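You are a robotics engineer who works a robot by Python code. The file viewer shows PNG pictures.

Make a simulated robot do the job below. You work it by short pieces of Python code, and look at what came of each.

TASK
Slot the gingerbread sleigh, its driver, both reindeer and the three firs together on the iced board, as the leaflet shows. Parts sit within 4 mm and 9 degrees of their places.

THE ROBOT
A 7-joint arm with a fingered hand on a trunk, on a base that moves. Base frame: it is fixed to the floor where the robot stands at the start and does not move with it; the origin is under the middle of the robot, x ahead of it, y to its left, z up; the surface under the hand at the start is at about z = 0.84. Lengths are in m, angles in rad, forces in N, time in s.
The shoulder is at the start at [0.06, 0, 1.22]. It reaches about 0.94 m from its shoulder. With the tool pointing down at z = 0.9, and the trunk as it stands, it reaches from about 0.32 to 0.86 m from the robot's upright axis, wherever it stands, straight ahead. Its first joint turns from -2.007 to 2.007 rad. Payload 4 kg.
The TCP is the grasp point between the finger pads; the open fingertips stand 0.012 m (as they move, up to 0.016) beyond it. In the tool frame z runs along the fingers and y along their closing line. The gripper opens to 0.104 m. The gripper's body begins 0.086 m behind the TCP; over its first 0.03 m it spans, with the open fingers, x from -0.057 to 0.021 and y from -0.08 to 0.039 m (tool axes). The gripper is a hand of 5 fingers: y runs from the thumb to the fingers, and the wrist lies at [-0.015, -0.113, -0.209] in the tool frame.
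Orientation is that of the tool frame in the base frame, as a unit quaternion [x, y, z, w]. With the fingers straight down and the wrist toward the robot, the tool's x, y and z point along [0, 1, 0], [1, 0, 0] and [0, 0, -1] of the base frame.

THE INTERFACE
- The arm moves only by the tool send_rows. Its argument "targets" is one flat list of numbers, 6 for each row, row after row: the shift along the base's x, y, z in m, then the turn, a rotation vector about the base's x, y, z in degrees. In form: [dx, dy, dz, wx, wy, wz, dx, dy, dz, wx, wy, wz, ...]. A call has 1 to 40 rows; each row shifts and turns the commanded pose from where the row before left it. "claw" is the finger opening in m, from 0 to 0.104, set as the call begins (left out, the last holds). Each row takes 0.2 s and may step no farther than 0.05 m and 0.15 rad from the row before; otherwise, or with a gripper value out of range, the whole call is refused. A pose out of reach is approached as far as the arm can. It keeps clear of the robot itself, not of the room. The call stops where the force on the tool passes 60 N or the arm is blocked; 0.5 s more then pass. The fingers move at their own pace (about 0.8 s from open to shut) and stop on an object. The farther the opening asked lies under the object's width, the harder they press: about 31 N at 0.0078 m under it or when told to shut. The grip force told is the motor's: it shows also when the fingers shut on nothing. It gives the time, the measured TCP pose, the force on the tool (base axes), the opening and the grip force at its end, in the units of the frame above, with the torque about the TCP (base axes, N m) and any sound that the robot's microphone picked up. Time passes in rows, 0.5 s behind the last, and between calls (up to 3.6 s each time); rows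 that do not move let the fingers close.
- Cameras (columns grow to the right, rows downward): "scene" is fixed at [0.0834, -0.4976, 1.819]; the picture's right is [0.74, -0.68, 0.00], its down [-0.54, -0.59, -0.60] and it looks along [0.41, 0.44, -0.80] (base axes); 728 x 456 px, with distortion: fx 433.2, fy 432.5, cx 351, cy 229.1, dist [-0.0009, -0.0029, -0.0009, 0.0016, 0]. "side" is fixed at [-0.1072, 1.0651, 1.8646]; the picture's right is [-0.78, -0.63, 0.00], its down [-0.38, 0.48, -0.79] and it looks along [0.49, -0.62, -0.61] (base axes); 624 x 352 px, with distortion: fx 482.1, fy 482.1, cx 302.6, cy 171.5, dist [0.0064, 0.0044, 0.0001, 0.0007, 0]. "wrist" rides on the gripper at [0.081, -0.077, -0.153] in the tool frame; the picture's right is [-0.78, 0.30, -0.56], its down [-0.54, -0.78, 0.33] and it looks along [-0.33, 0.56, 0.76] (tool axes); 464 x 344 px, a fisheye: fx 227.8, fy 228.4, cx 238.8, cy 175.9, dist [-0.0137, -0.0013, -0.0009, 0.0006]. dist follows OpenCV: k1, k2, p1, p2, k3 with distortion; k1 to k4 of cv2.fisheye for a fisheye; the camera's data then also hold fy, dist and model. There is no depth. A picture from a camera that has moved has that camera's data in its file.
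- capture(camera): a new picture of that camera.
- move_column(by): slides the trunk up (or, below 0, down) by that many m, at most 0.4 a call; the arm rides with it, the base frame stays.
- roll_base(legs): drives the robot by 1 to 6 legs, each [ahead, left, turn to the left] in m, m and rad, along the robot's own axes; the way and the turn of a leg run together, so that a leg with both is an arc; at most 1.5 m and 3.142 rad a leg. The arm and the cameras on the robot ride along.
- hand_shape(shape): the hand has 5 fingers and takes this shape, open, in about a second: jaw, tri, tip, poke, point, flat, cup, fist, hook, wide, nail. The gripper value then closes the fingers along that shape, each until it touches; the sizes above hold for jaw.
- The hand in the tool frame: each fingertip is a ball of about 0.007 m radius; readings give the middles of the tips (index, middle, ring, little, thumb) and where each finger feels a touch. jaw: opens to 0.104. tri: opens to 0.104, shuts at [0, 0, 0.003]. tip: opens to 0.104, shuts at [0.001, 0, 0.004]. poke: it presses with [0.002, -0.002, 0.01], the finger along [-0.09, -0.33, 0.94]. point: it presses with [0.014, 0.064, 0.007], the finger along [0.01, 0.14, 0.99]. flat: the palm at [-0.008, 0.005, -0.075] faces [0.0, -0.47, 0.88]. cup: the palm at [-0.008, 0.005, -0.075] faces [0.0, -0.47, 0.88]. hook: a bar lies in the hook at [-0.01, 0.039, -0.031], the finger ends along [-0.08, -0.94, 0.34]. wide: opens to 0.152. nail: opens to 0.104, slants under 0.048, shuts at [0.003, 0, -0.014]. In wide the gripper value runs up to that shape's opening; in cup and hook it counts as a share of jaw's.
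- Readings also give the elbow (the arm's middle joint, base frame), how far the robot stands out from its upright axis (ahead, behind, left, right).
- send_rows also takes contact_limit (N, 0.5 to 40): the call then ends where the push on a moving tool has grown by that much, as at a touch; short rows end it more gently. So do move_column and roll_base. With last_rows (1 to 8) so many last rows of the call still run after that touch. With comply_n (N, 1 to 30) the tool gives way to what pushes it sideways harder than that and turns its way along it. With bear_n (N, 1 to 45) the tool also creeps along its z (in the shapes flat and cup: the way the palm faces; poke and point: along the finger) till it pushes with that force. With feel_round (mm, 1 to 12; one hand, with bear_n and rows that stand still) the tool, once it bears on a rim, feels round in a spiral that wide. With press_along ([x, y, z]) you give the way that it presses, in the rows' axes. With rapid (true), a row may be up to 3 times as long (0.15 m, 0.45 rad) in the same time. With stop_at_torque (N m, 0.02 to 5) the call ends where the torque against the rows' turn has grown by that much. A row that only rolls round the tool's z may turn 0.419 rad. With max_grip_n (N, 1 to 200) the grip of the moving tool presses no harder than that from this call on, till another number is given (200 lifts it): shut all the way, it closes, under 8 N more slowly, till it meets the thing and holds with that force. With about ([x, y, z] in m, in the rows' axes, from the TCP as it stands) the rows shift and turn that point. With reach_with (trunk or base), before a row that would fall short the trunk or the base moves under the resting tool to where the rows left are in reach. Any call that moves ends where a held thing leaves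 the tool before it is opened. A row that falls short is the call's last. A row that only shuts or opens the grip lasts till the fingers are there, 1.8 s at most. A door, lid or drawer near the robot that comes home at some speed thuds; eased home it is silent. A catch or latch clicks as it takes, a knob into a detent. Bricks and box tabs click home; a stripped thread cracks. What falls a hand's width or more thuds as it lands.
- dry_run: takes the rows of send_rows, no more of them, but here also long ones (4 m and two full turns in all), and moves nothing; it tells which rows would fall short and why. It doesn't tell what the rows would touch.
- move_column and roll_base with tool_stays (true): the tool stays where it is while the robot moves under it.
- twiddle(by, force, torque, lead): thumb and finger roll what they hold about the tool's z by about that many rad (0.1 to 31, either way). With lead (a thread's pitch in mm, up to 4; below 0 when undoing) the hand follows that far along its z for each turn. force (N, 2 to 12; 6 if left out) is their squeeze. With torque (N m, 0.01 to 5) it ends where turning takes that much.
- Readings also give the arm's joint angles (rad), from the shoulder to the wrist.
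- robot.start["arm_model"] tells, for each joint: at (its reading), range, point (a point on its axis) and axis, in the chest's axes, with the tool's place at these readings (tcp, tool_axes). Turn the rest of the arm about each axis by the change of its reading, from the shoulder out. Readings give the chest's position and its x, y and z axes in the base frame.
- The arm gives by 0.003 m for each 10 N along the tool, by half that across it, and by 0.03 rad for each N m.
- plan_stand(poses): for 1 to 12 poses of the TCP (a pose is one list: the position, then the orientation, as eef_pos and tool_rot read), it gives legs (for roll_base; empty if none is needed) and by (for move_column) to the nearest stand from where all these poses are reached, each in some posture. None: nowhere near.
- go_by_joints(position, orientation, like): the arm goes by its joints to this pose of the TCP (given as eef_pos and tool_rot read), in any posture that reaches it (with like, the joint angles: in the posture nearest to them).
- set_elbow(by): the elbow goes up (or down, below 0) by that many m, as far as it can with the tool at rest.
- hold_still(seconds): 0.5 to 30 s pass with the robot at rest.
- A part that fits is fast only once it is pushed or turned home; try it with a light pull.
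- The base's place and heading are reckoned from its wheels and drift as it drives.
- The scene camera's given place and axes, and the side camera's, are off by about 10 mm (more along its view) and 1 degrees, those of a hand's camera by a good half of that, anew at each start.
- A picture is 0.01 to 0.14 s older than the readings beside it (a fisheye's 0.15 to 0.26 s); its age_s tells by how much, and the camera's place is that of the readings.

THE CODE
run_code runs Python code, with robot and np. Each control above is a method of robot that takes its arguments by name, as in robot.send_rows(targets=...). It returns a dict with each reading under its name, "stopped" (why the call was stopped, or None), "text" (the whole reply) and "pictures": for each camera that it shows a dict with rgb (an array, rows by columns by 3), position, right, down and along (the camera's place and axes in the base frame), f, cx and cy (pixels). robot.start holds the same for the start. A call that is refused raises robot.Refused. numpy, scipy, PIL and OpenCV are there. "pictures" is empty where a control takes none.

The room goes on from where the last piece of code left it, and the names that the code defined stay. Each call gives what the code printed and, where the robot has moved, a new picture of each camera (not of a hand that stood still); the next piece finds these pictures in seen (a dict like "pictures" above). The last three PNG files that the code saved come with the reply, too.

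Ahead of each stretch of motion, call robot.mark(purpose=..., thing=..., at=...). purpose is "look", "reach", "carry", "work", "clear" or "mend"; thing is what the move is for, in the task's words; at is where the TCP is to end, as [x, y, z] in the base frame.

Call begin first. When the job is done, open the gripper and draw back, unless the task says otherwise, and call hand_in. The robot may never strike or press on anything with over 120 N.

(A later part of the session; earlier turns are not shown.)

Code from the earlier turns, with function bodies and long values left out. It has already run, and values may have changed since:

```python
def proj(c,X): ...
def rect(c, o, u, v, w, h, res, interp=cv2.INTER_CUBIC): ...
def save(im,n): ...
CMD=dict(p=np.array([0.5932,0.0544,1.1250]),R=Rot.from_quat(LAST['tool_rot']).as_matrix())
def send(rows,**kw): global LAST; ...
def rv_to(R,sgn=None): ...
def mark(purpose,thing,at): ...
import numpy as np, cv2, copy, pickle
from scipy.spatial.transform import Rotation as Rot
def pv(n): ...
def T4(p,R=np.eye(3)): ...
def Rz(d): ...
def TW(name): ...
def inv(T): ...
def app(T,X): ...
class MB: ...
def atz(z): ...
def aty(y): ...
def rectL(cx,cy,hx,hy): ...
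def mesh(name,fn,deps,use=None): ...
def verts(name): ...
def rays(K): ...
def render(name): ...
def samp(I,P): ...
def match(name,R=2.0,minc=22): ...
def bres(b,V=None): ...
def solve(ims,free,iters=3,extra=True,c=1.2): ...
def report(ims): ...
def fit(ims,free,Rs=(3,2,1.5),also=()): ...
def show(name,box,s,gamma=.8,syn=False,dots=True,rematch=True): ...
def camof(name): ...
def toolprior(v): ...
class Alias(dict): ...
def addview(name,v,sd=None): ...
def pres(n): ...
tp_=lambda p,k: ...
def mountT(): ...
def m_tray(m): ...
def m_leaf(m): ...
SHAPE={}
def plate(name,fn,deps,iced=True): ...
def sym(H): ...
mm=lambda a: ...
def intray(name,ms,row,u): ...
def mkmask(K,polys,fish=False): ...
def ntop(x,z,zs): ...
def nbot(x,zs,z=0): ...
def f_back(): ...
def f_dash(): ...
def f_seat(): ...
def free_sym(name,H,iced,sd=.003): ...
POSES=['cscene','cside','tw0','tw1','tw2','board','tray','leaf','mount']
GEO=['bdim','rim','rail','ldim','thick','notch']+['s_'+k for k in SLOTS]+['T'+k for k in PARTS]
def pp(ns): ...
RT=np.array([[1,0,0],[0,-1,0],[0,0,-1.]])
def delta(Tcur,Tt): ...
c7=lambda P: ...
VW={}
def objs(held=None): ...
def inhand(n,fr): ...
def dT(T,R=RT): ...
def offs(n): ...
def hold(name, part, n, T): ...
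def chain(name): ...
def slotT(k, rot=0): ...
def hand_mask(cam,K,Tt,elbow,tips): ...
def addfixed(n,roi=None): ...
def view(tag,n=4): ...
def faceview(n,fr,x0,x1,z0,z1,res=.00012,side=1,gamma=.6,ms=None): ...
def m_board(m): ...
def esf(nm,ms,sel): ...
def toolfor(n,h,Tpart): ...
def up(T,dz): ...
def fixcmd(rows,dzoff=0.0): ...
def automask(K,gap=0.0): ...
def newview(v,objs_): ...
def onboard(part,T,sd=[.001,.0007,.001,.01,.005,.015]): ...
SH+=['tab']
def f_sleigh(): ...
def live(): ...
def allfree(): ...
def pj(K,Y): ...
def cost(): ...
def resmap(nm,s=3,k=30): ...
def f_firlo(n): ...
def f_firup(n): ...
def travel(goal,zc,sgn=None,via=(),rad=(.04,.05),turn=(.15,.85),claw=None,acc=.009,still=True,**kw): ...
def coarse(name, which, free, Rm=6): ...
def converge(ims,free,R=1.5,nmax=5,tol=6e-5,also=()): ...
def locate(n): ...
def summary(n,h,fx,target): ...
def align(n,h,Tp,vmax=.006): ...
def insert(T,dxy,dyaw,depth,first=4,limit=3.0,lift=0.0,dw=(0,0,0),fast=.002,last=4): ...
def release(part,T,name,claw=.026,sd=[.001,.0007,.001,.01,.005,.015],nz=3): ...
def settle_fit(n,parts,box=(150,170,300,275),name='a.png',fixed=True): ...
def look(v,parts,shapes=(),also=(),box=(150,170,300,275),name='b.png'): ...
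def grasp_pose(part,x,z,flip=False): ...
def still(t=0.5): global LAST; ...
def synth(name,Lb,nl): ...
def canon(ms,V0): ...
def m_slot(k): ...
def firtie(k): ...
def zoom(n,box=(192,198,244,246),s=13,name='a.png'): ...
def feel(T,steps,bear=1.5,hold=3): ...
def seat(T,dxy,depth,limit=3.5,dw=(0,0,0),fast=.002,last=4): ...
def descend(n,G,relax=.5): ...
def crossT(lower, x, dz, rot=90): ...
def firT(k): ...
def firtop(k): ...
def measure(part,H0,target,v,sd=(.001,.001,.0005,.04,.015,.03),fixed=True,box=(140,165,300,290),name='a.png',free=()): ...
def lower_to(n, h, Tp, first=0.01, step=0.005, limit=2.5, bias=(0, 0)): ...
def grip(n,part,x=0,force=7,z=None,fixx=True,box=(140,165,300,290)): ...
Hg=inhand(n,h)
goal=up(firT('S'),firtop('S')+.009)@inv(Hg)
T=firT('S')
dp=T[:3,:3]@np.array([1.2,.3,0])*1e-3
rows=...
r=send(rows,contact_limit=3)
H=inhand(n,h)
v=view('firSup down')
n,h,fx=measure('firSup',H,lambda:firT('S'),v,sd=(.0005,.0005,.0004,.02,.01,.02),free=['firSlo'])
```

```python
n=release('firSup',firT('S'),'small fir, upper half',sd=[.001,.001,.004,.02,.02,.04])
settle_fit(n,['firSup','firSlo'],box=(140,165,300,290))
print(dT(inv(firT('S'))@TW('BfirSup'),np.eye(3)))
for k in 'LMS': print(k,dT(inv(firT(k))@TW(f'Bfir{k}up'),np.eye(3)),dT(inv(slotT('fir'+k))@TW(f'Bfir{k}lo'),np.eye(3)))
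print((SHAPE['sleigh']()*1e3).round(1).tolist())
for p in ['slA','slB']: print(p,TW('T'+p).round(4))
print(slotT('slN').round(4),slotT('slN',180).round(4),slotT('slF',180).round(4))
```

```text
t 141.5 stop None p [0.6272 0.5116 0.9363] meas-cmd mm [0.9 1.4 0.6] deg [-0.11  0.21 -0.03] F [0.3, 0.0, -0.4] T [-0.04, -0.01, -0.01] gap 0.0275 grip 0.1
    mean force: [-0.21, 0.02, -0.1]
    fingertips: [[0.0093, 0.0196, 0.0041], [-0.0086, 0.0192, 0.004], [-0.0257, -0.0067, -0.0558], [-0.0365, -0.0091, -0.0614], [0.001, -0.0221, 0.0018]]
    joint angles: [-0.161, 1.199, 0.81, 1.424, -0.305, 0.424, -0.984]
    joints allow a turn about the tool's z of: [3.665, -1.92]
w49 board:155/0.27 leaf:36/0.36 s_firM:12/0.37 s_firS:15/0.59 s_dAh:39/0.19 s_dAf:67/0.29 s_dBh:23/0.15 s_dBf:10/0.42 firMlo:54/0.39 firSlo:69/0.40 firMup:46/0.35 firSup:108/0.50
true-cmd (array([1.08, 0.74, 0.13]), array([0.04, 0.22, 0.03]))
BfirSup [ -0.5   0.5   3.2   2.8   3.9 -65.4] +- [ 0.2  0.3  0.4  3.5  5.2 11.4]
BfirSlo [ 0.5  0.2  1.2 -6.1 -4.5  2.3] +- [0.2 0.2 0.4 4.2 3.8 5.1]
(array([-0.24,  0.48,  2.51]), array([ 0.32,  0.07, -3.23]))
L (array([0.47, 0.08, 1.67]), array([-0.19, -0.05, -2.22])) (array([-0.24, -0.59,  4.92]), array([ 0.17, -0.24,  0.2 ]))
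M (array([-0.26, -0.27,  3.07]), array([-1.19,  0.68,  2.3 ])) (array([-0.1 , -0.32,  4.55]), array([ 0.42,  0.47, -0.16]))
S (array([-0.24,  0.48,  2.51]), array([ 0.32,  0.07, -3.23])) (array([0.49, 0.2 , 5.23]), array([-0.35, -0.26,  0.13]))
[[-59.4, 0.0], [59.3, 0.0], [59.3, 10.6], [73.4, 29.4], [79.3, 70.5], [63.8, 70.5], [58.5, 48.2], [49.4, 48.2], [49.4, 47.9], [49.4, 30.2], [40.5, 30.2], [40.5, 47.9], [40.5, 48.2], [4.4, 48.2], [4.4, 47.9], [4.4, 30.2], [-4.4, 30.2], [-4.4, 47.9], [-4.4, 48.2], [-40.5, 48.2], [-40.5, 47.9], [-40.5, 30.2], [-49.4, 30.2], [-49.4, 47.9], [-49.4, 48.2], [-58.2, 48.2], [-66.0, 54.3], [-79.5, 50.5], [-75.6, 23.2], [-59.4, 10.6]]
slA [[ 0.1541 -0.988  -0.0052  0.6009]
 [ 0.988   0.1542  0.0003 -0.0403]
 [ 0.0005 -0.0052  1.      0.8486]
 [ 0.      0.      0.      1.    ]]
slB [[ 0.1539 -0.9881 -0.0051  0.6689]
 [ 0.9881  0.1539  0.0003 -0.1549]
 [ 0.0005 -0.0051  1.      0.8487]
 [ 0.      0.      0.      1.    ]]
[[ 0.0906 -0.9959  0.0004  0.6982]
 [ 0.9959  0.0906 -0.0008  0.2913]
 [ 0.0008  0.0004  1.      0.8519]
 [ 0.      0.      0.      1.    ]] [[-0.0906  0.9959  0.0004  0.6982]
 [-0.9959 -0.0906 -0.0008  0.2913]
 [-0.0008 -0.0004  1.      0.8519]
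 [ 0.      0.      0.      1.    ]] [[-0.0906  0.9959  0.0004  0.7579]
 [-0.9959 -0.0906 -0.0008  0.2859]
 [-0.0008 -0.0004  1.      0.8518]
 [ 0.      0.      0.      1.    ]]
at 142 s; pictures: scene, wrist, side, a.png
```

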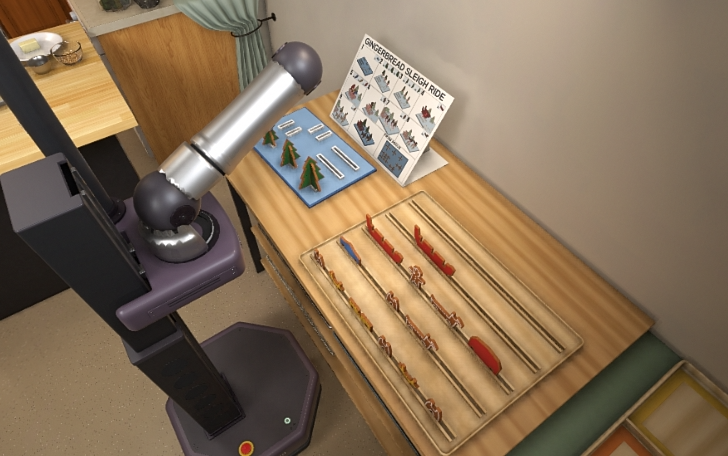

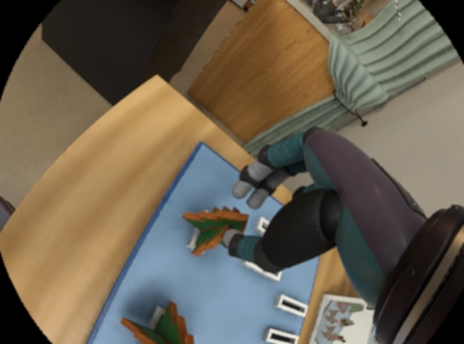

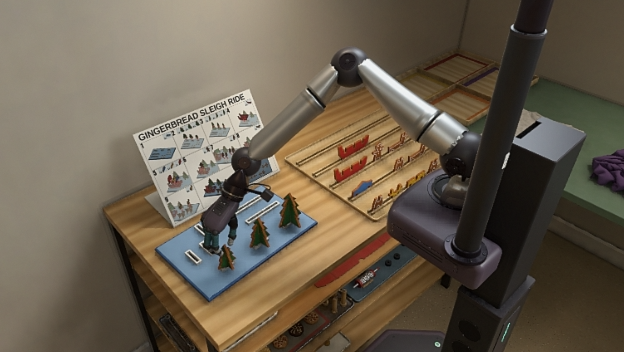

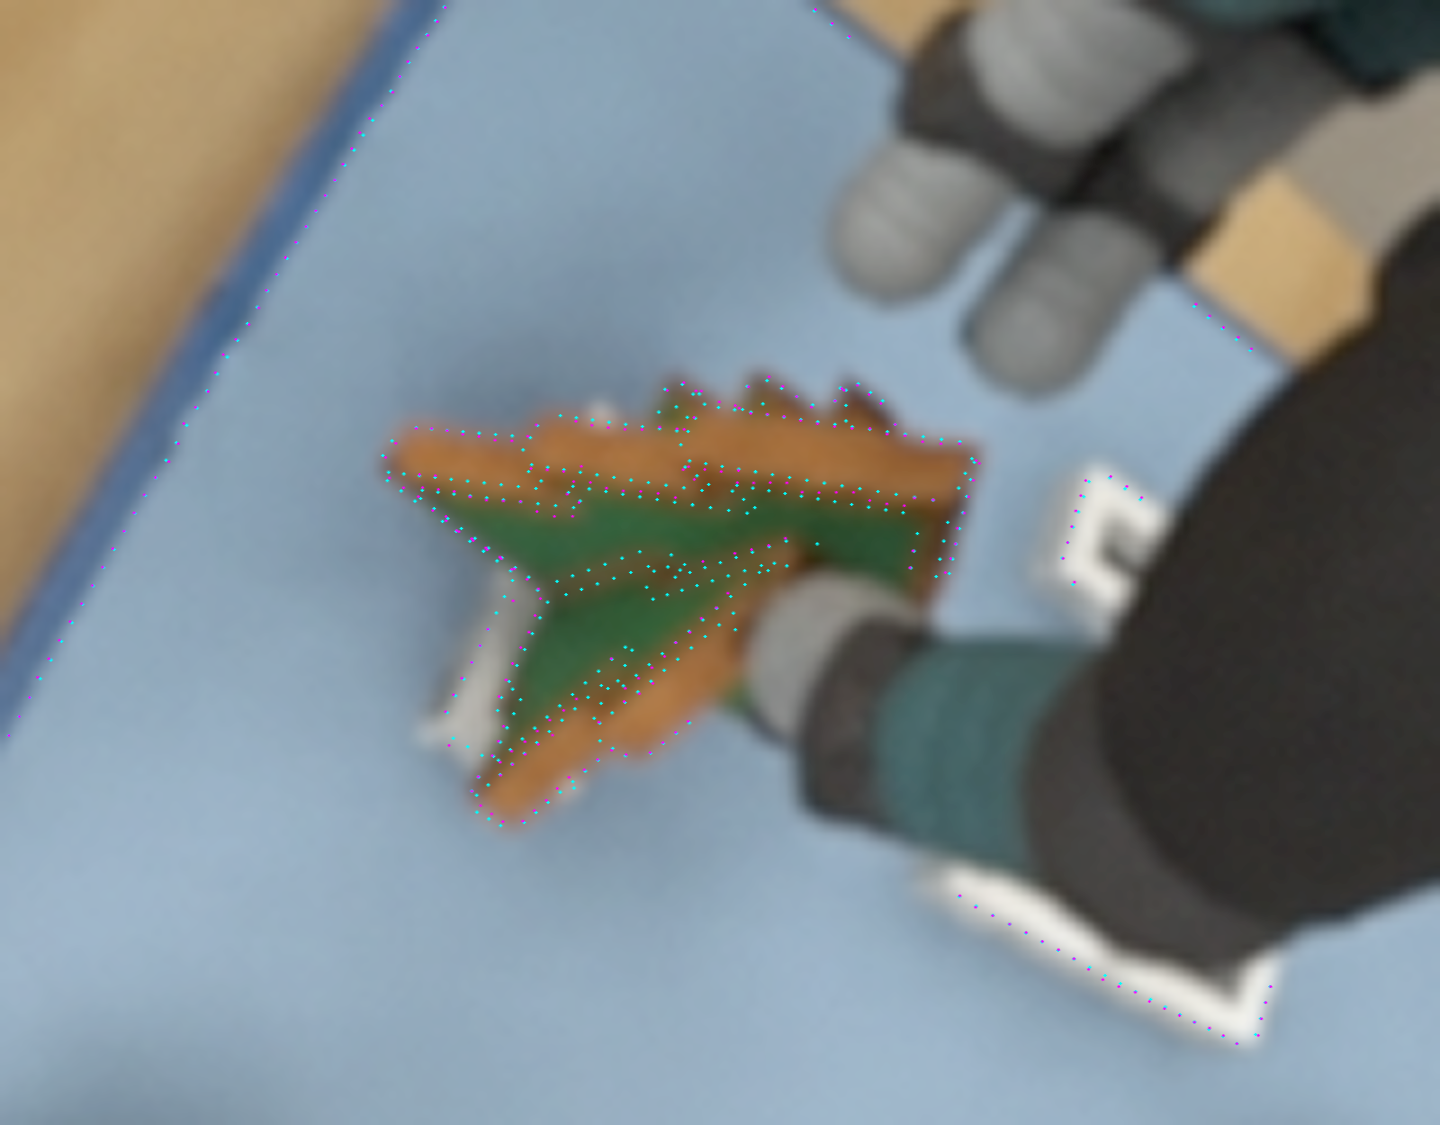

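```python
print(GEO,SH,POSES)
print(TW('leaf').round(3))
for k in GEO: print(k,(pv(k)*1e3).round(1))
print([(k,VW[k].get('tag')) for k in VW])
```

```text
['bdim', 'rim', 'rail', 'ldim', 'thick', 'notch', 's_firL', 's_firM', 's_firS', 's_slN', 's_slF', 's_dAh', 's_dAf', 's_dBh', 's_dBf', 'TfirLlo', 'TfirLup', 'TfirMup', 'TfirMlo', 'TfirSlo', 'TfirSup', 'TslA', 'TslB', 'Tdriver', 'TdeerA', 'Tback', 'Tdash', 'Tleg2', 'TdeerB', 'Tleg1', 'Tant1', 'Tseat', 'Tleg3', 'Tant2', 'Tleg4'] ['firLlo', 'firLup', 'firMlo', 'firMup', 'firSlo', 'firSup', 'sleigh', 'cross', 'back', 'dash', 'seat', 'tab', 'fslot'] ['cscene', 'cside', 'tw0', 'tw1', 'tw2', 'board', 'tray', 'leaf', 'mount']
[[-0.153  0.492 -0.857  0.811]
 [-0.988 -0.077  0.132  0.084]
 [-0.001  0.867  0.498  0.848]
 [ 0.     0.     0.     1.   ]]
bdim [124.6 199.6   4.4]
rim [14.   3.9  5. ]
rail [  84.8    4.4    5.4    9.5  135.  -423.7]
ldim [ 419.6  299.9 -138.5  -30.2   10.4   79. ]
thick [3.2 0.3 2.4]
notch [4.4 0.  0.3]
s_firL [ -75.3 -139.7   26.3]
s_firM [-75.1 -19.9  21.6]
s_firS [-74.9 100.   17.5]
s_slN [  14.9 -109.8   60.3]
s_slF [  74.9 -109.8   60.3]
s_dAh [85.2 21.2 24.5]
s_dAf [85.3 69.1 24.5]
s_dBh [ 15.3 101.   24.4]
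s_dBf [ 15.3 149.   24.4]
TfirLlo [ 1.9  0.3  0.  -0.9  0.   2.9]
TfirLup [ 1.6 -0.1  0.   2.3  0.   1.1]
TfirMup [-0.4 -0.3  0.   1.   0.  -1.9]
TfirMlo [0.5 0.  0.  3.2 0.  1.8]
TfirSlo [-2.3  0.3  0.   2.7  0.  -0. ]
TfirSup [ 0.4 -0.4  0.  -0.9  0.  -1.9]
TslA [-0.2 -0.5  0.  -3.2  0.  -1.2]
TslB [ 1.9 -0.2  0.  -3.2  0.  -0.9]
Tdriver [0. 0. 0. 0. 0. 0.]
TdeerA [0. 0. 0. 0. 0. 0.]
Tback [-0.6 -0.3  0.  -1.4  0.   0. ]
Tdash [-0.6 -0.3  0.   4.   0.   1.7]
Tleg2 [0. 0. 0. 0. 0. 0.]
TdeerB [0. 0. 0. 0. 0. 0.]
Tleg1 [0. 0. 0. 0. 0. 0.]
Tant1 [0. 0. 0. 0. 0. 0.]
Tseat [-5.5 -0.4  0.  -2.1  0.   1.4]
Tleg3 [0. 0. 0. 0. 0. 0.]
Tant2 [0. 0. 0. 0. 0. 0.]
Tleg4 [0. 0. 0. 0. 0. 0.]
[('w3', 'at firL lo'), ('w4', 'closed firL lo'), ('w5', 'over firL'), ('w6', 'just over firL'), ('w7', 'in firL'), ('w8', 'in firL'), ('w9', 'released firL, rest'), ('w10', 'hover firM lo'), ('w11', 'at firM lo'), ('w12', 'closed firM lo'), ('w13', 'over firM'), ('w14', 'just over firM'), ('w15', 'in firM'), ('w16', 'released firMlo'), ('w17', 'hover firS lo'), ('w18', 'at firS lo'), ('w19', 'closed firSlo'), ('w20', 'over firS a'), ('w21', 'over firS'), ('w22', 'in firS'), ('w23', 'in firS'), ('w24', 'over firS'), ('w25', 'in firS'), ('w26', 'in firS'), ('w27', 'in firS'), ('w28', 'released firSlo'), ('w29', 'hover firL up'), ('w30', 'at firL up'), ('w31', 'closed firLup'), ('w32', 'over firL lo'), ('w33', 'firL half way'), ('w34', 'firLup down'), ('w35', 'released firLup'), ('w36', 'over firMup'), ('w37', 'at firMup'), ('w38', 'closed firMup'), ('w39', 'firMup hover'), ('w40', 'firMup half'), ('w41', 'firMup down'), ('w42', 'released firMup'), ('w43', 'over firSup'), ('w44', 'at firSup'), ('w45', 'closed firSup'), ('w46', 'firSup hover'), ('w47', 'firSup half'), ('w48', 'firSup down'), ('w49', 'released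 firSup')]
at 142 s; pictures: none, as the robot has not moved
```

```python
T=TW('leaf');ims=[]
def leafview(nm,res=.0003):
    return rect(camof(nm),app(T,[-.42,.30,0]),T[:3,0],-T[:3,1],.42,.30,res)
best=[]
for k in VW:
    c=camof(k);ctr=app(T,[-.21,.15,0]);m=proj(c,np.array([app(T,[x,y,0]) for x in(-.42,0) for y in (0,.3)]+[ctr]))
    best.append((k,m.round(0).astype(int).tolist()))
for k,m in best:
    if k in('w5','w7','w13','w15','w20','w22','w28'): print(k,m)
save(leafview('w15'),'a.png');save(leafview('w7'),'b.png');save(leafview('w22'),'c.png')
```

```text
w5 [[134, 38], [240, -74], [299, 171], [396, 74], [275, 42]]
w7 [[151, 20], [263, -94], [324, 166], [428, 68], [303, 26]]
w13 [[205, 40], [323, -71], [362, 187], [451, 100], [359, 63]]
w15 [[197, 40], [313, -69], [358, 184], [439, 93], [350, 60]]
w20 [[261, 88], [369, -16], [381, 217], [457, 138], [389, 114]]
w22 [[265, 89], [374, -13], [383, 221], [460, 142], [393, 118]]
w28 [[272, 87], [381, -13], [387, 223], [464, 145], [398, 118]]
at 142 s; pictures: a.png, b.png, c.png
```

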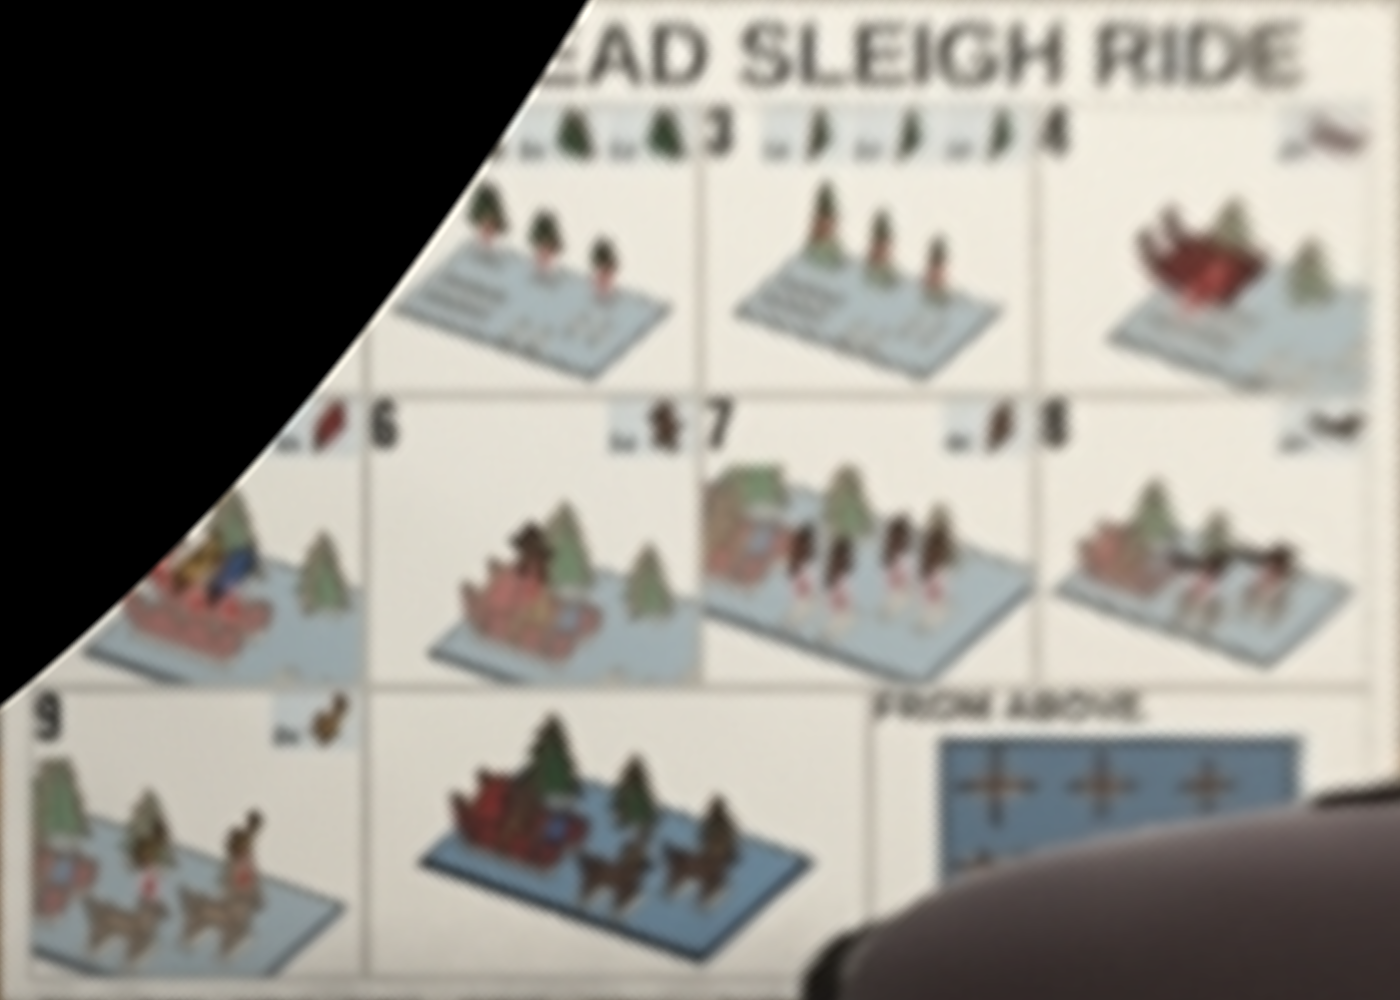

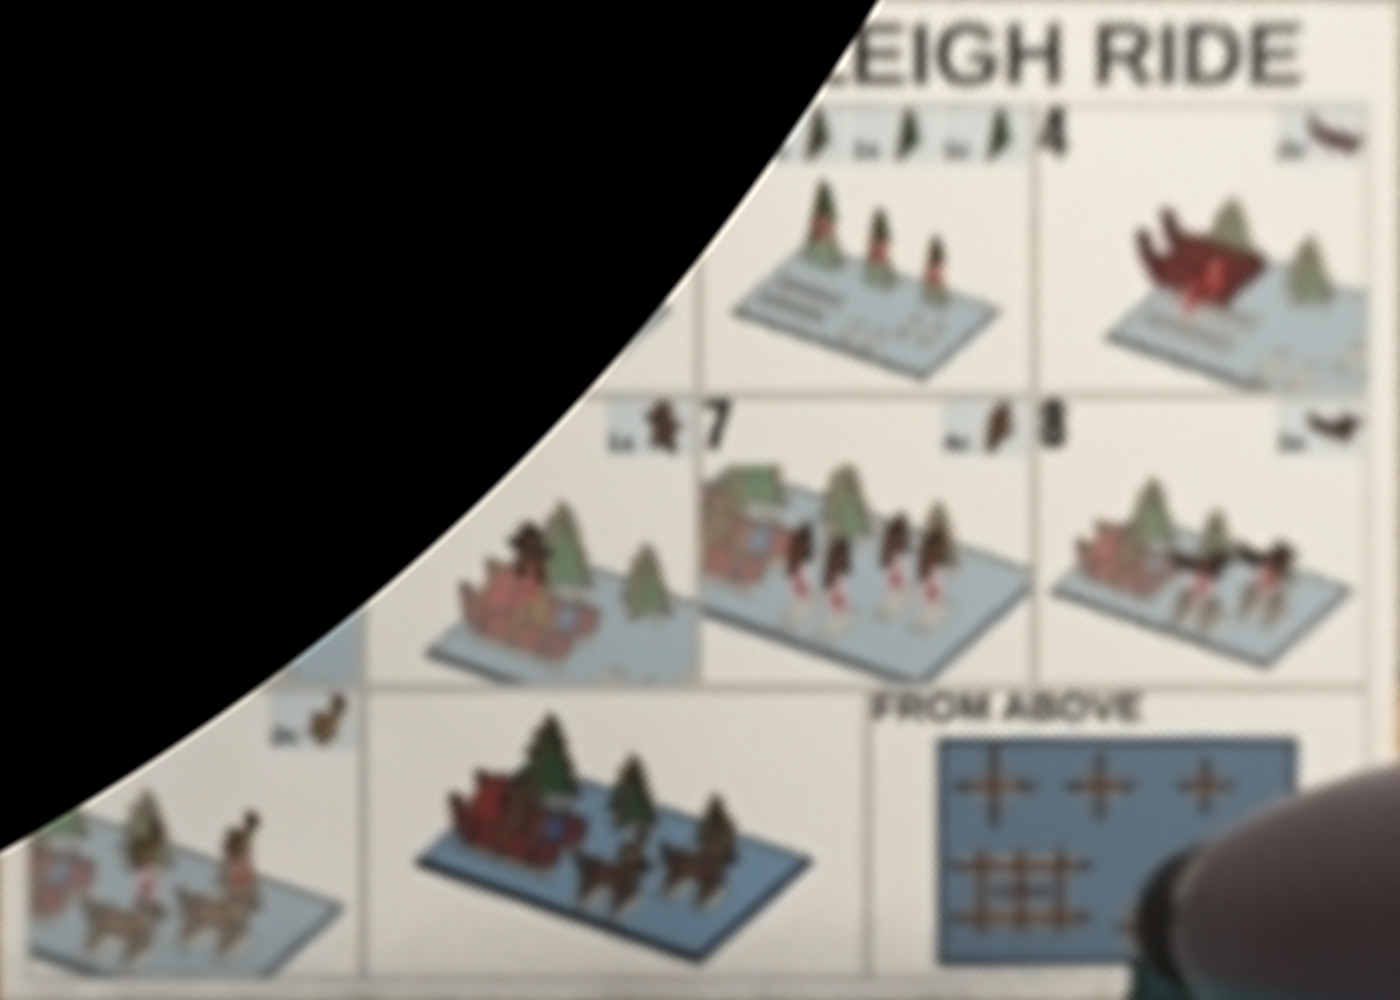

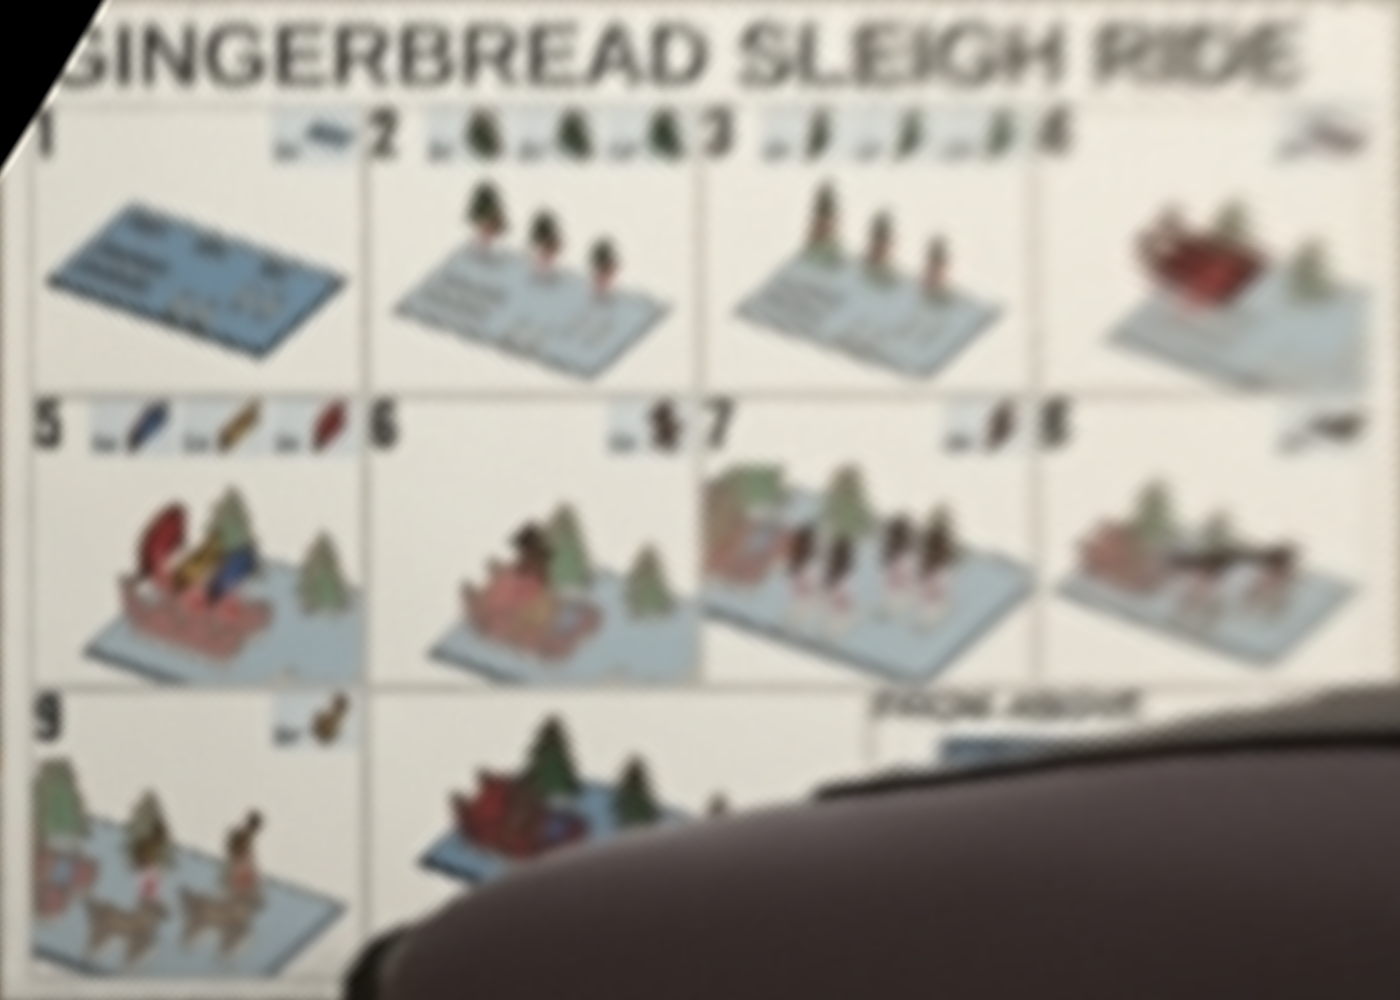

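```python
G=grasp_pose('slA',-.0225,.038,flip=True);print(G[:3,3],CMD['p'],rv_to(G[:3,:3],1))
mark('reach','sleigh side',G[:3,3])
travel(up(G,.05),1.03,sgn=1,rad=(.04,.07),turn=(.15,.85),acc=.011)
v=view('over slA');n=look(v,['slA','slB'],box=(130,150,330,300))
```

```text
[ 0.59610107 -0.0623867   0.89015982] [0.6263276  0.51019045 0.93569006] [-0.79660882 -0.21858409 83.05179216]
rows 21
t 146.9 stop None p [ 0.5968 -0.0601  0.94  ] meas-cmd mm [-0.6  1.6 -0.7] deg [-0.25 -0.06 -0.22] F [0.5, 0.0, -0.8] T [0.0, -0.01, 0.02] gap 0.0275 grip 0.1
    mean force: [0.45, 0.16, -0.03]
    fingertips: [[0.0093, 0.0196, 0.0041], [-0.0086, 0.0192, 0.004], [-0.0257, -0.0067, -0.0558], [-0.0371, -0.008, -0.0619], [0.001, -0.0221, 0.0018]]
    joint angles: [0.709, 1.314, 0.944, 1.25, -0.871, 1.707, -2.824]
    joints allow a turn about the tool's z of: [6.283, -0.349]
w50 board:34/0.39 tray:1205/0.26 s_slN:54/0.30 sleigh:128/0.42 sleigh:247/0.52 dash:29/0.45 seat:97/0.44 firLup:2/1.00
true-cmd (array([-0.93,  3.12, -0.4 ]), array([-0.18, -0.28, -0.22]))
TslA [-0.7  0.6  0.   0.6  0.   3. ] +- [0.1 0.2 0.  3.9 0.  1.8]
TslB [ 1.2  0.9  0.  11.2  0.  -1.4] +- [0.1 0.1 0.  2.2 0.  0.7]
at 147 s; pictures: scene, wrist, side, b.png
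```

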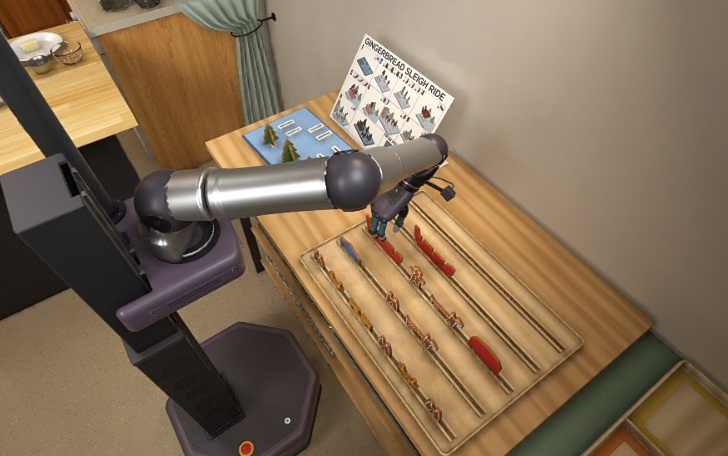

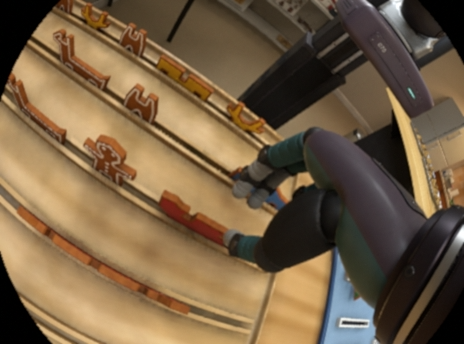

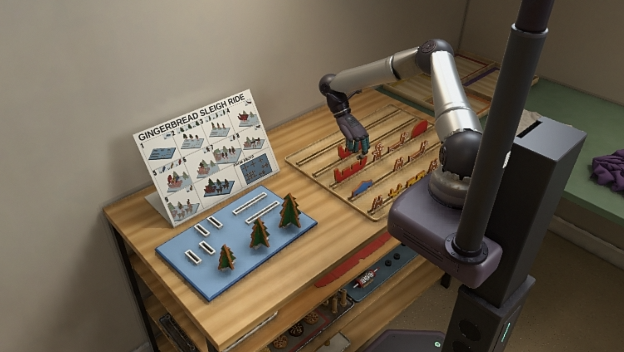

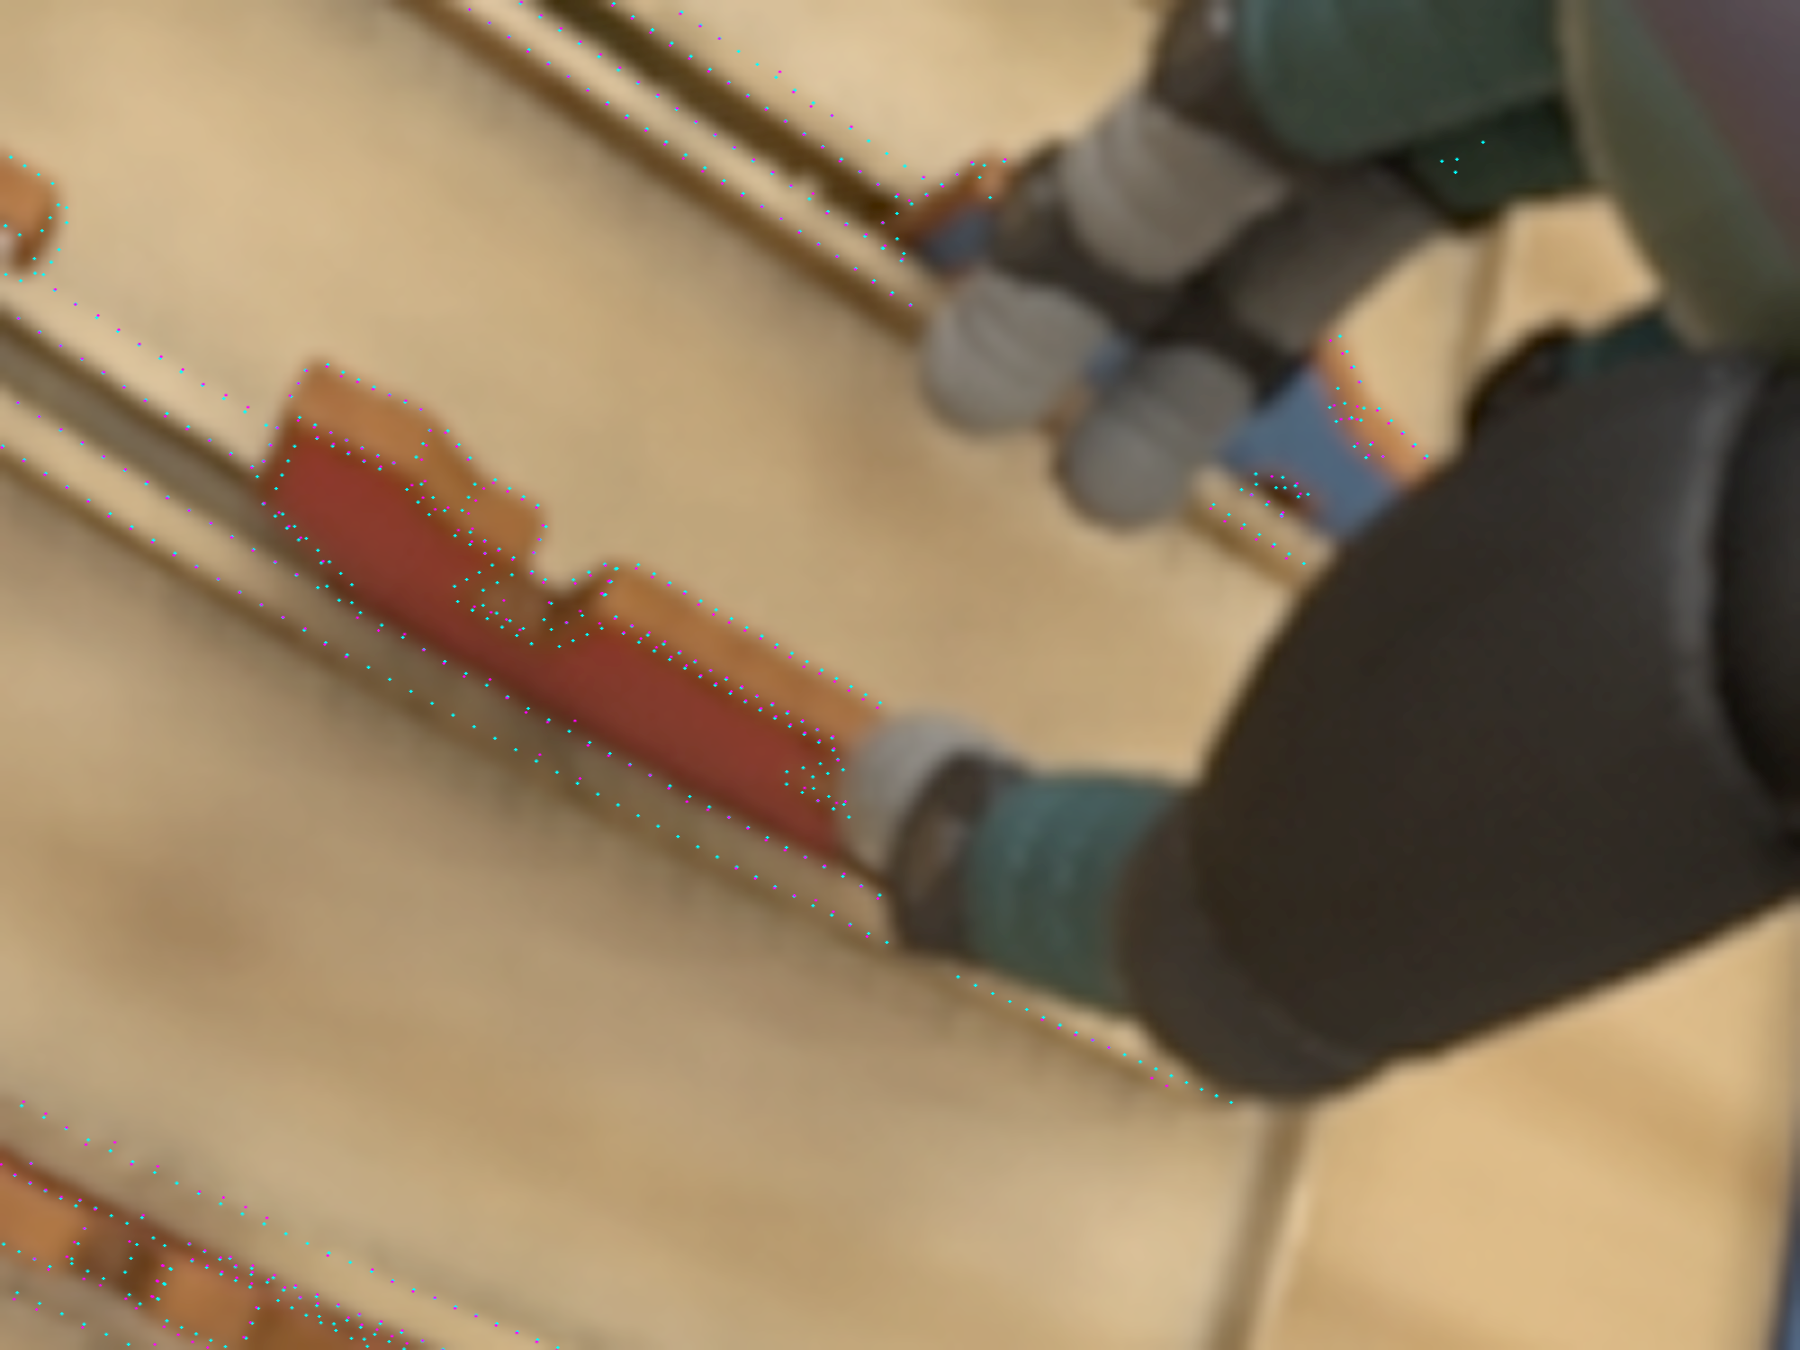

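```python
def dT(T,R=RT):
    M=T[:3,:3]@R.T
    if R is RT and M[0,0]<0: M=T[:3,:3]@Rz(180)@R.T
    return (T[:3,3]*1e3).round(2),np.degrees(Rot.from_matrix(M).as_rotvec()).round(2)
def down_grip(n,part,x,z,flip=False,force=8,others=(),box=(150,170,300,275),gbox=(140,165,300,290),go=True):
    G=grasp_pose(part,x,z,flip);descend(n,G)
    v=view('at '+part);n=look(v,[part]+list(others),box=box,name='b.png' if not go else None)
    q=app(inhand(n,'T'+part),[x,0,z])*1e3;print('grip point in tool',q.round(1),dT(inhand(n,'T'+part))[1])
    if go and abs(q[0])<3.5 and abs(q[1]+1.1)<4 and abs(q[2]-3.6)<4: return grip(n,part,x,force,z=z,box=gbox)
    save(show(n,box,9,gamma=.7,rematch=False),'b.png');return n,None,[]
n,h,fx=down_grip(n,'slA',-.0225,.038,flip=True,force=9,gbox=(130,150,330,300))
```

```text
down [ -1.2  -2.2 -50.1] [0.18 0.28 0.46]
t 148.6 stop None p [ 0.5971 -0.0633  0.8911] meas-cmd mm [0.9 0.6 0.5] deg [-0.07  0.12 -0.02] F [-0.8, -0.2, -0.5] T [0.0, -0.02, 0.01] gap 0.0275 grip 0.0
    mean force: [0.19, 0.28, 0.0]
    fingertips: [[0.0093, 0.0196, 0.0041], [-0.0086, 0.0192, 0.004], [-0.0257, -0.0067, -0.0558], [-0.0371, -0.008, -0.0619], [0.001, -0.0221, 0.0018]]
    joint angles: [0.688, 1.403, 0.906, 1.197, -0.915, 1.662, -2.852]
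    joints allow a turn about the tool's z of: [6.283, -0.349]
w51 board:20/0.16 tray:1025/0.28 s_slN:1/0.26 sleigh:155/0.29 sleigh:361/0.64 seat:133/0.46
true-cmd (array([-0.21,  1.69, -0.52]), array([-0.35, -0.51, -0.15]))
TslA [-1.   0.2  0.  -0.3  0.  -0.1] +- [0.1 0.2 0.  3.4 0.  0.8]
grip point in tool [ 0.9 -0.6  3.5] [-0.12 -0.16  0.25]
shift [-0.6 -0.8  0.1]
t 150.3 stop None p [ 0.5958 -0.0634  0.8889] meas-cmd mm [ 0.2  1.3 -1.8] deg [ 0.02  0.2  -0.02] F [-0.1, 0.4, -1.0] T [-0.01, 0.01, 0.07] gap 0.0034 grip 8.7
    mean force: [-0.06, -0.05, 0.36]
    fingertips: [[0.0086, 0.0062, 0.003], [-0.0081, 0.0062, 0.0038], [-0.0244, -0.0063, -0.0578], [-0.0365, -0.0082, -0.065], [-0.0004, -0.0106, 0.0035]]
    touch: [[0.0089, 0.0018, 0.0045], [-0.0077, 0.0005, 0.0039], -, -, [-0.0002, -0.0061, 0.003]]
    joint angles: [0.688, 1.403, 0.904, 1.197, -0.916, 1.662, -2.855]
    joints allow a turn about the tool's z of: [6.283, -0.349]
w52 board:20/0.14 tray:1036/0.28 s_slN:1/0.37 sleigh:320/0.55 dash:10/0.32 seat:130/0.41 sleigh:145/0.32
held (array([-22.05,  -1.1 ,  41.37]), array([-2.41, -0.2 ,  0.48])) +- [0.3 0.3 0.3 5.4 3.7 1.8]
tips in part [[-30.6, 8.7, 38.1], [-13.9, 8.8, 37.3], [-21.4, -8.1, 38.3]]
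true-cmd (array([ 0.06,  2.58, -0.7 ]), array([-0.03, -0.08, -0.14]))
at 150 s; pictures: scene, wrist, side, a.png
```

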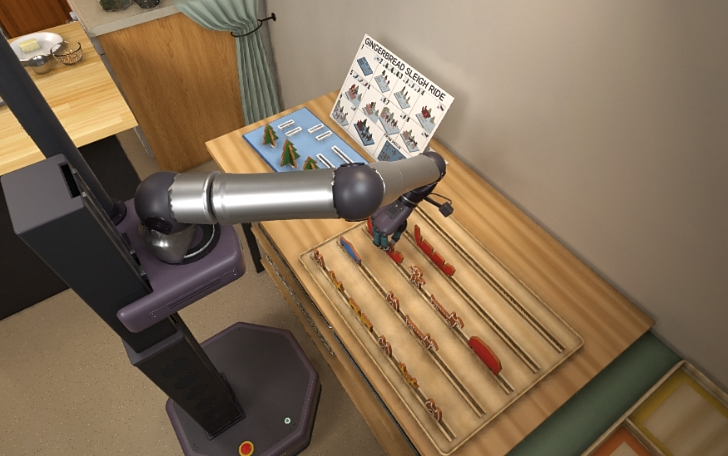

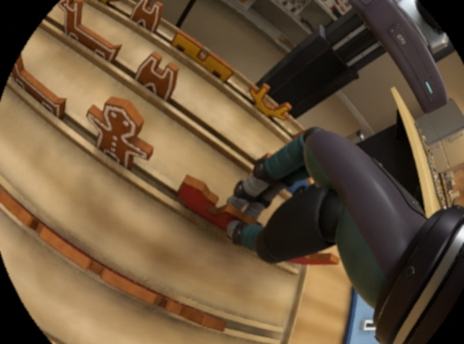

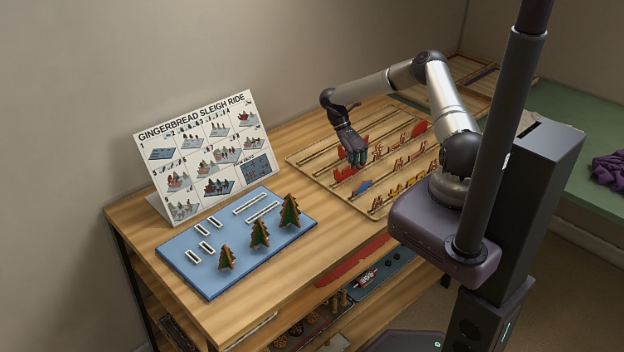

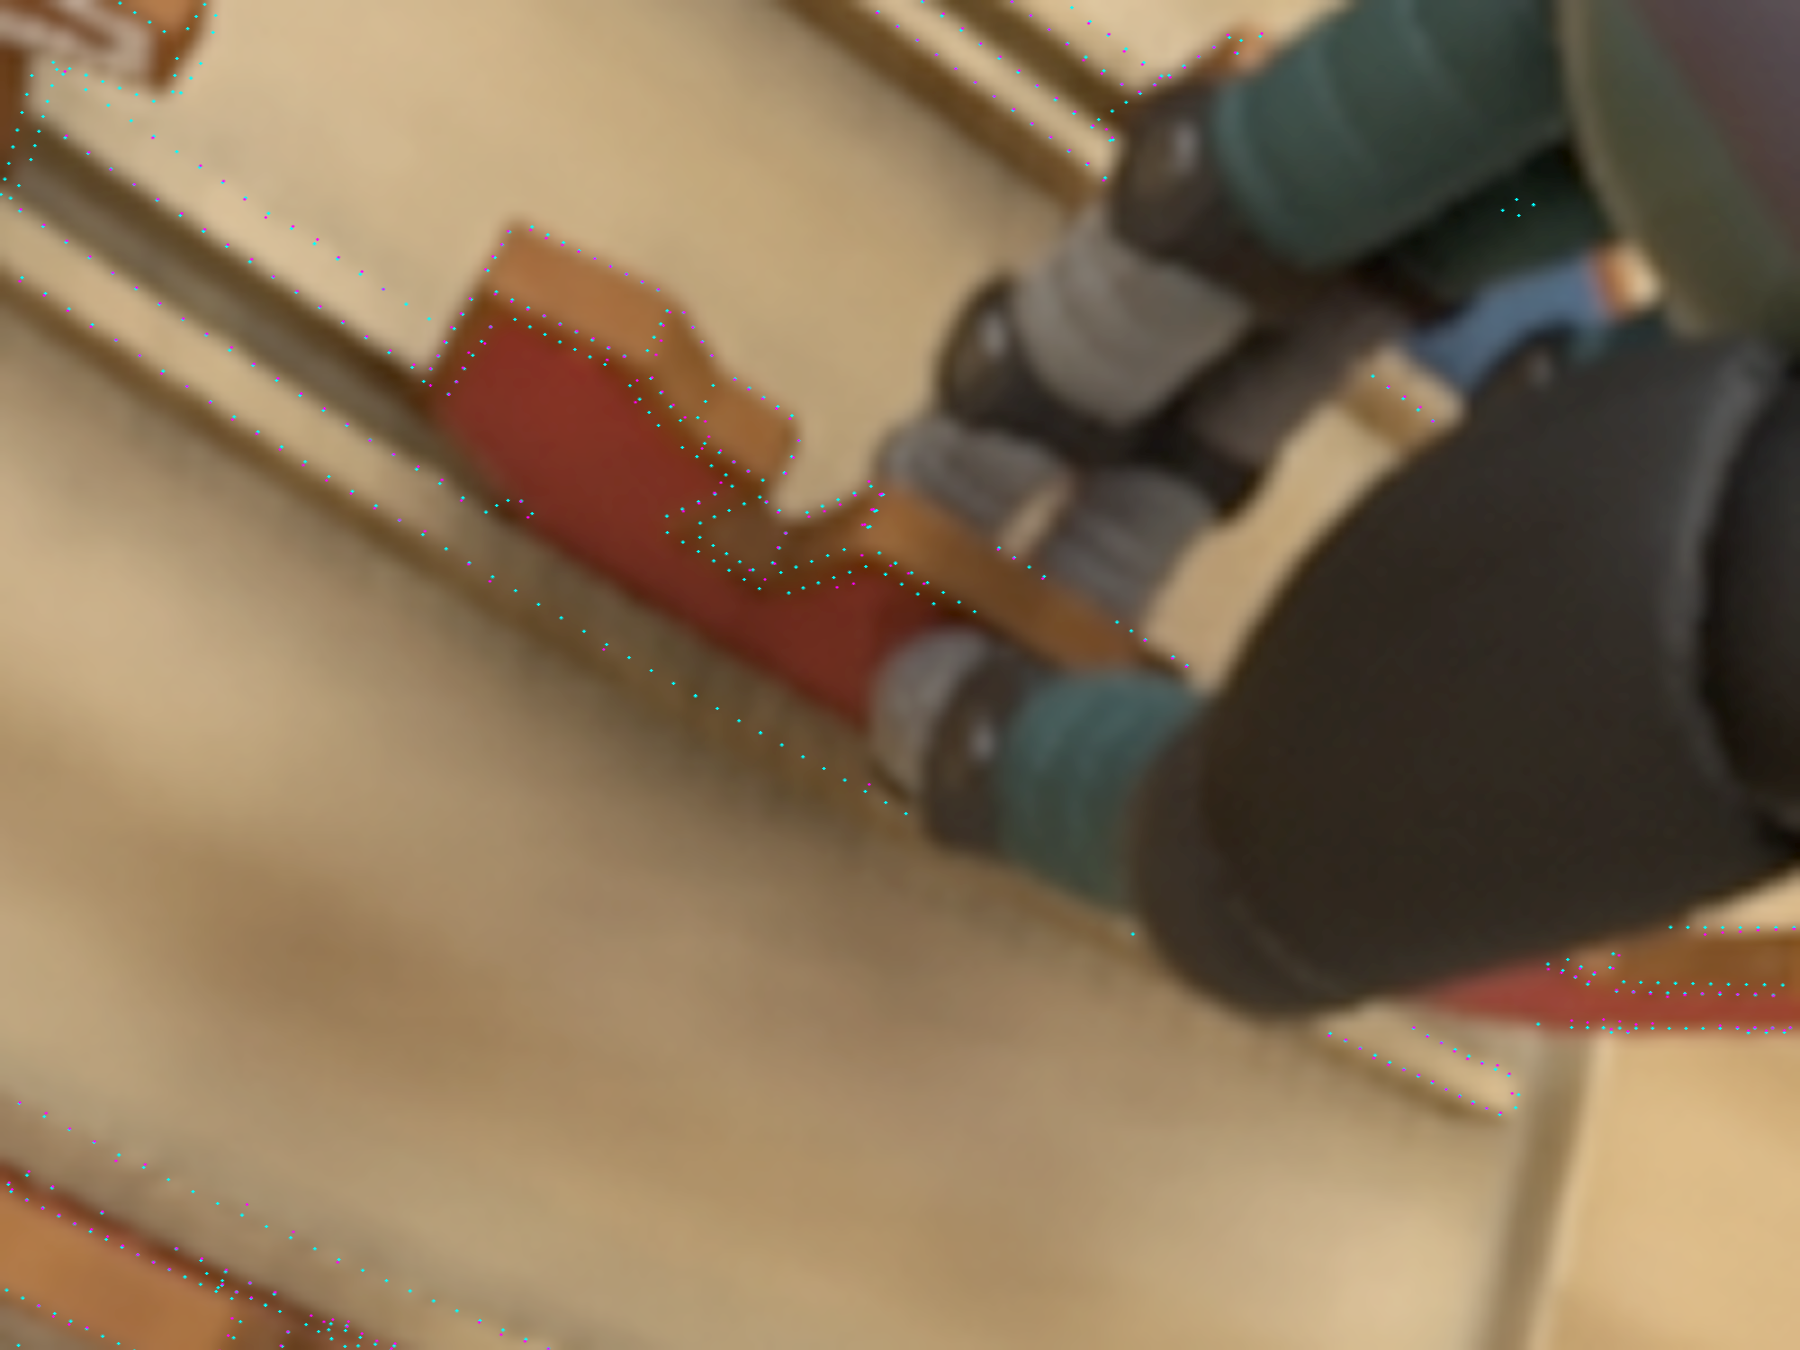

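```python
def tilted(T,xc,th,z,dx=0,dy=0):
    return T@T4([(xc+dx)*1e-3,dy*1e-3,z*1e-3],Rot.from_euler('y',th,degrees=True).as_matrix())@T4([-xc*1e-3,0,0])
def corners(h,T,xs=(-59.3,59.3),z=0):
    print('corners in target',(app(inv(T)@TW(h),np.array([[x,0,z] for x in xs])*1e-3)*1e3).round(2).tolist())
Hg=inhand(n,h);TS=slotT('slN',180);goal=tilted(TS,-59.3,-3,14+14,1.5)@inv(Hg);print(goal[:3,3],rv_to(goal[:3,:3],-1))
mark('carry','sleigh side',(up(TS,.004)@inv(Hg))[:3,3])
travel(goal,1.03,sgn=-1,rad=(.06,.06),turn=(.13,.85),acc=.009)
v=view('slA hover');n,h,fx=measure('slA',Hg,TS,v,sd=(.001,.001,.001,.05,.03,.06),box=(130,150,350,300));corners(h,TS)
```

```text
[0.70288058 0.31352464 0.92315144] [  -4.68019959   -3.51816503 -176.28889673]
rows 38
t 159.2 stop None p [0.7052 0.3134 0.922 ] meas-cmd mm [ 1.  -0.8 -1.7] deg [ 0.13 -0.06  0.  ] F [-0.2, 0.4, -0.6] T [0.01, 0.01, -0.03] gap 0.0035 grip 9.9
    mean force: [0.06, 0.08, -0.56]
    fingertips: [[0.0085, 0.0059, 0.0033], [-0.0082, 0.0046, 0.0035], [-0.0255, -0.0047, -0.0651], [-0.0367, -0.0056, -0.0707], [0.0004, -0.0122, 0.0026]]
    touch: [[0.0092, 0.0008, 0.0033], [-0.0078, -0.0001, 0.0038], -, -, [-0.0016, -0.0071, 0.0038]]
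    joint angles: [-0.92, 0.979, -0.494, 1.693, 0.283, 0.054, 0.377]
    joints allow a turn about the tool's z of: [2.618, -3.665]
w53 board:215/0.28 tray:47/0.21 leaf:195/0.26 s_firL:9/0.54 s_firM:10/0.46 s_firS:19/0.32 s_slN:93/0.29 s_slF:77/0.44 s_dAh:105/0.40 s_dAf:104/0.22 s_dBh:125/0.16 s_dBf:116/0.12 firLlo:72/0.58 firMlo:72/0.66 firSlo:29/0.30 firLup:173/0.42 firMup:108/0.43 firSup:34/0.51 sleigh:111/0.41
w53scene sleigh:18/0.84
w53side sleigh:27/0.67
held (array([-19.93,  -2.51,  42.33]), array([1.42, 2.65, 0.99])) +- [0.3 0.3 0.4 5.8 4.4 2.1]
tips in part [[-30.3, 6.9, 37.9], [-13.6, 5.9, 38.4], [-22.0, -11.0, 38.5]]
PART IN TARGET (array([-1.64,  1.41, 30.4 ]), array([-3.9 , -0.02, -0.53]))
true-cmd (array([ 1.65, -0.07, -0.14]), array([0.17, 0.05, 0.13]))
corners in target [[-60.94, 1.96, 30.36], [57.65, 0.87, 30.44]]
at 159 s; pictures: scene, wrist, side, a.png
```

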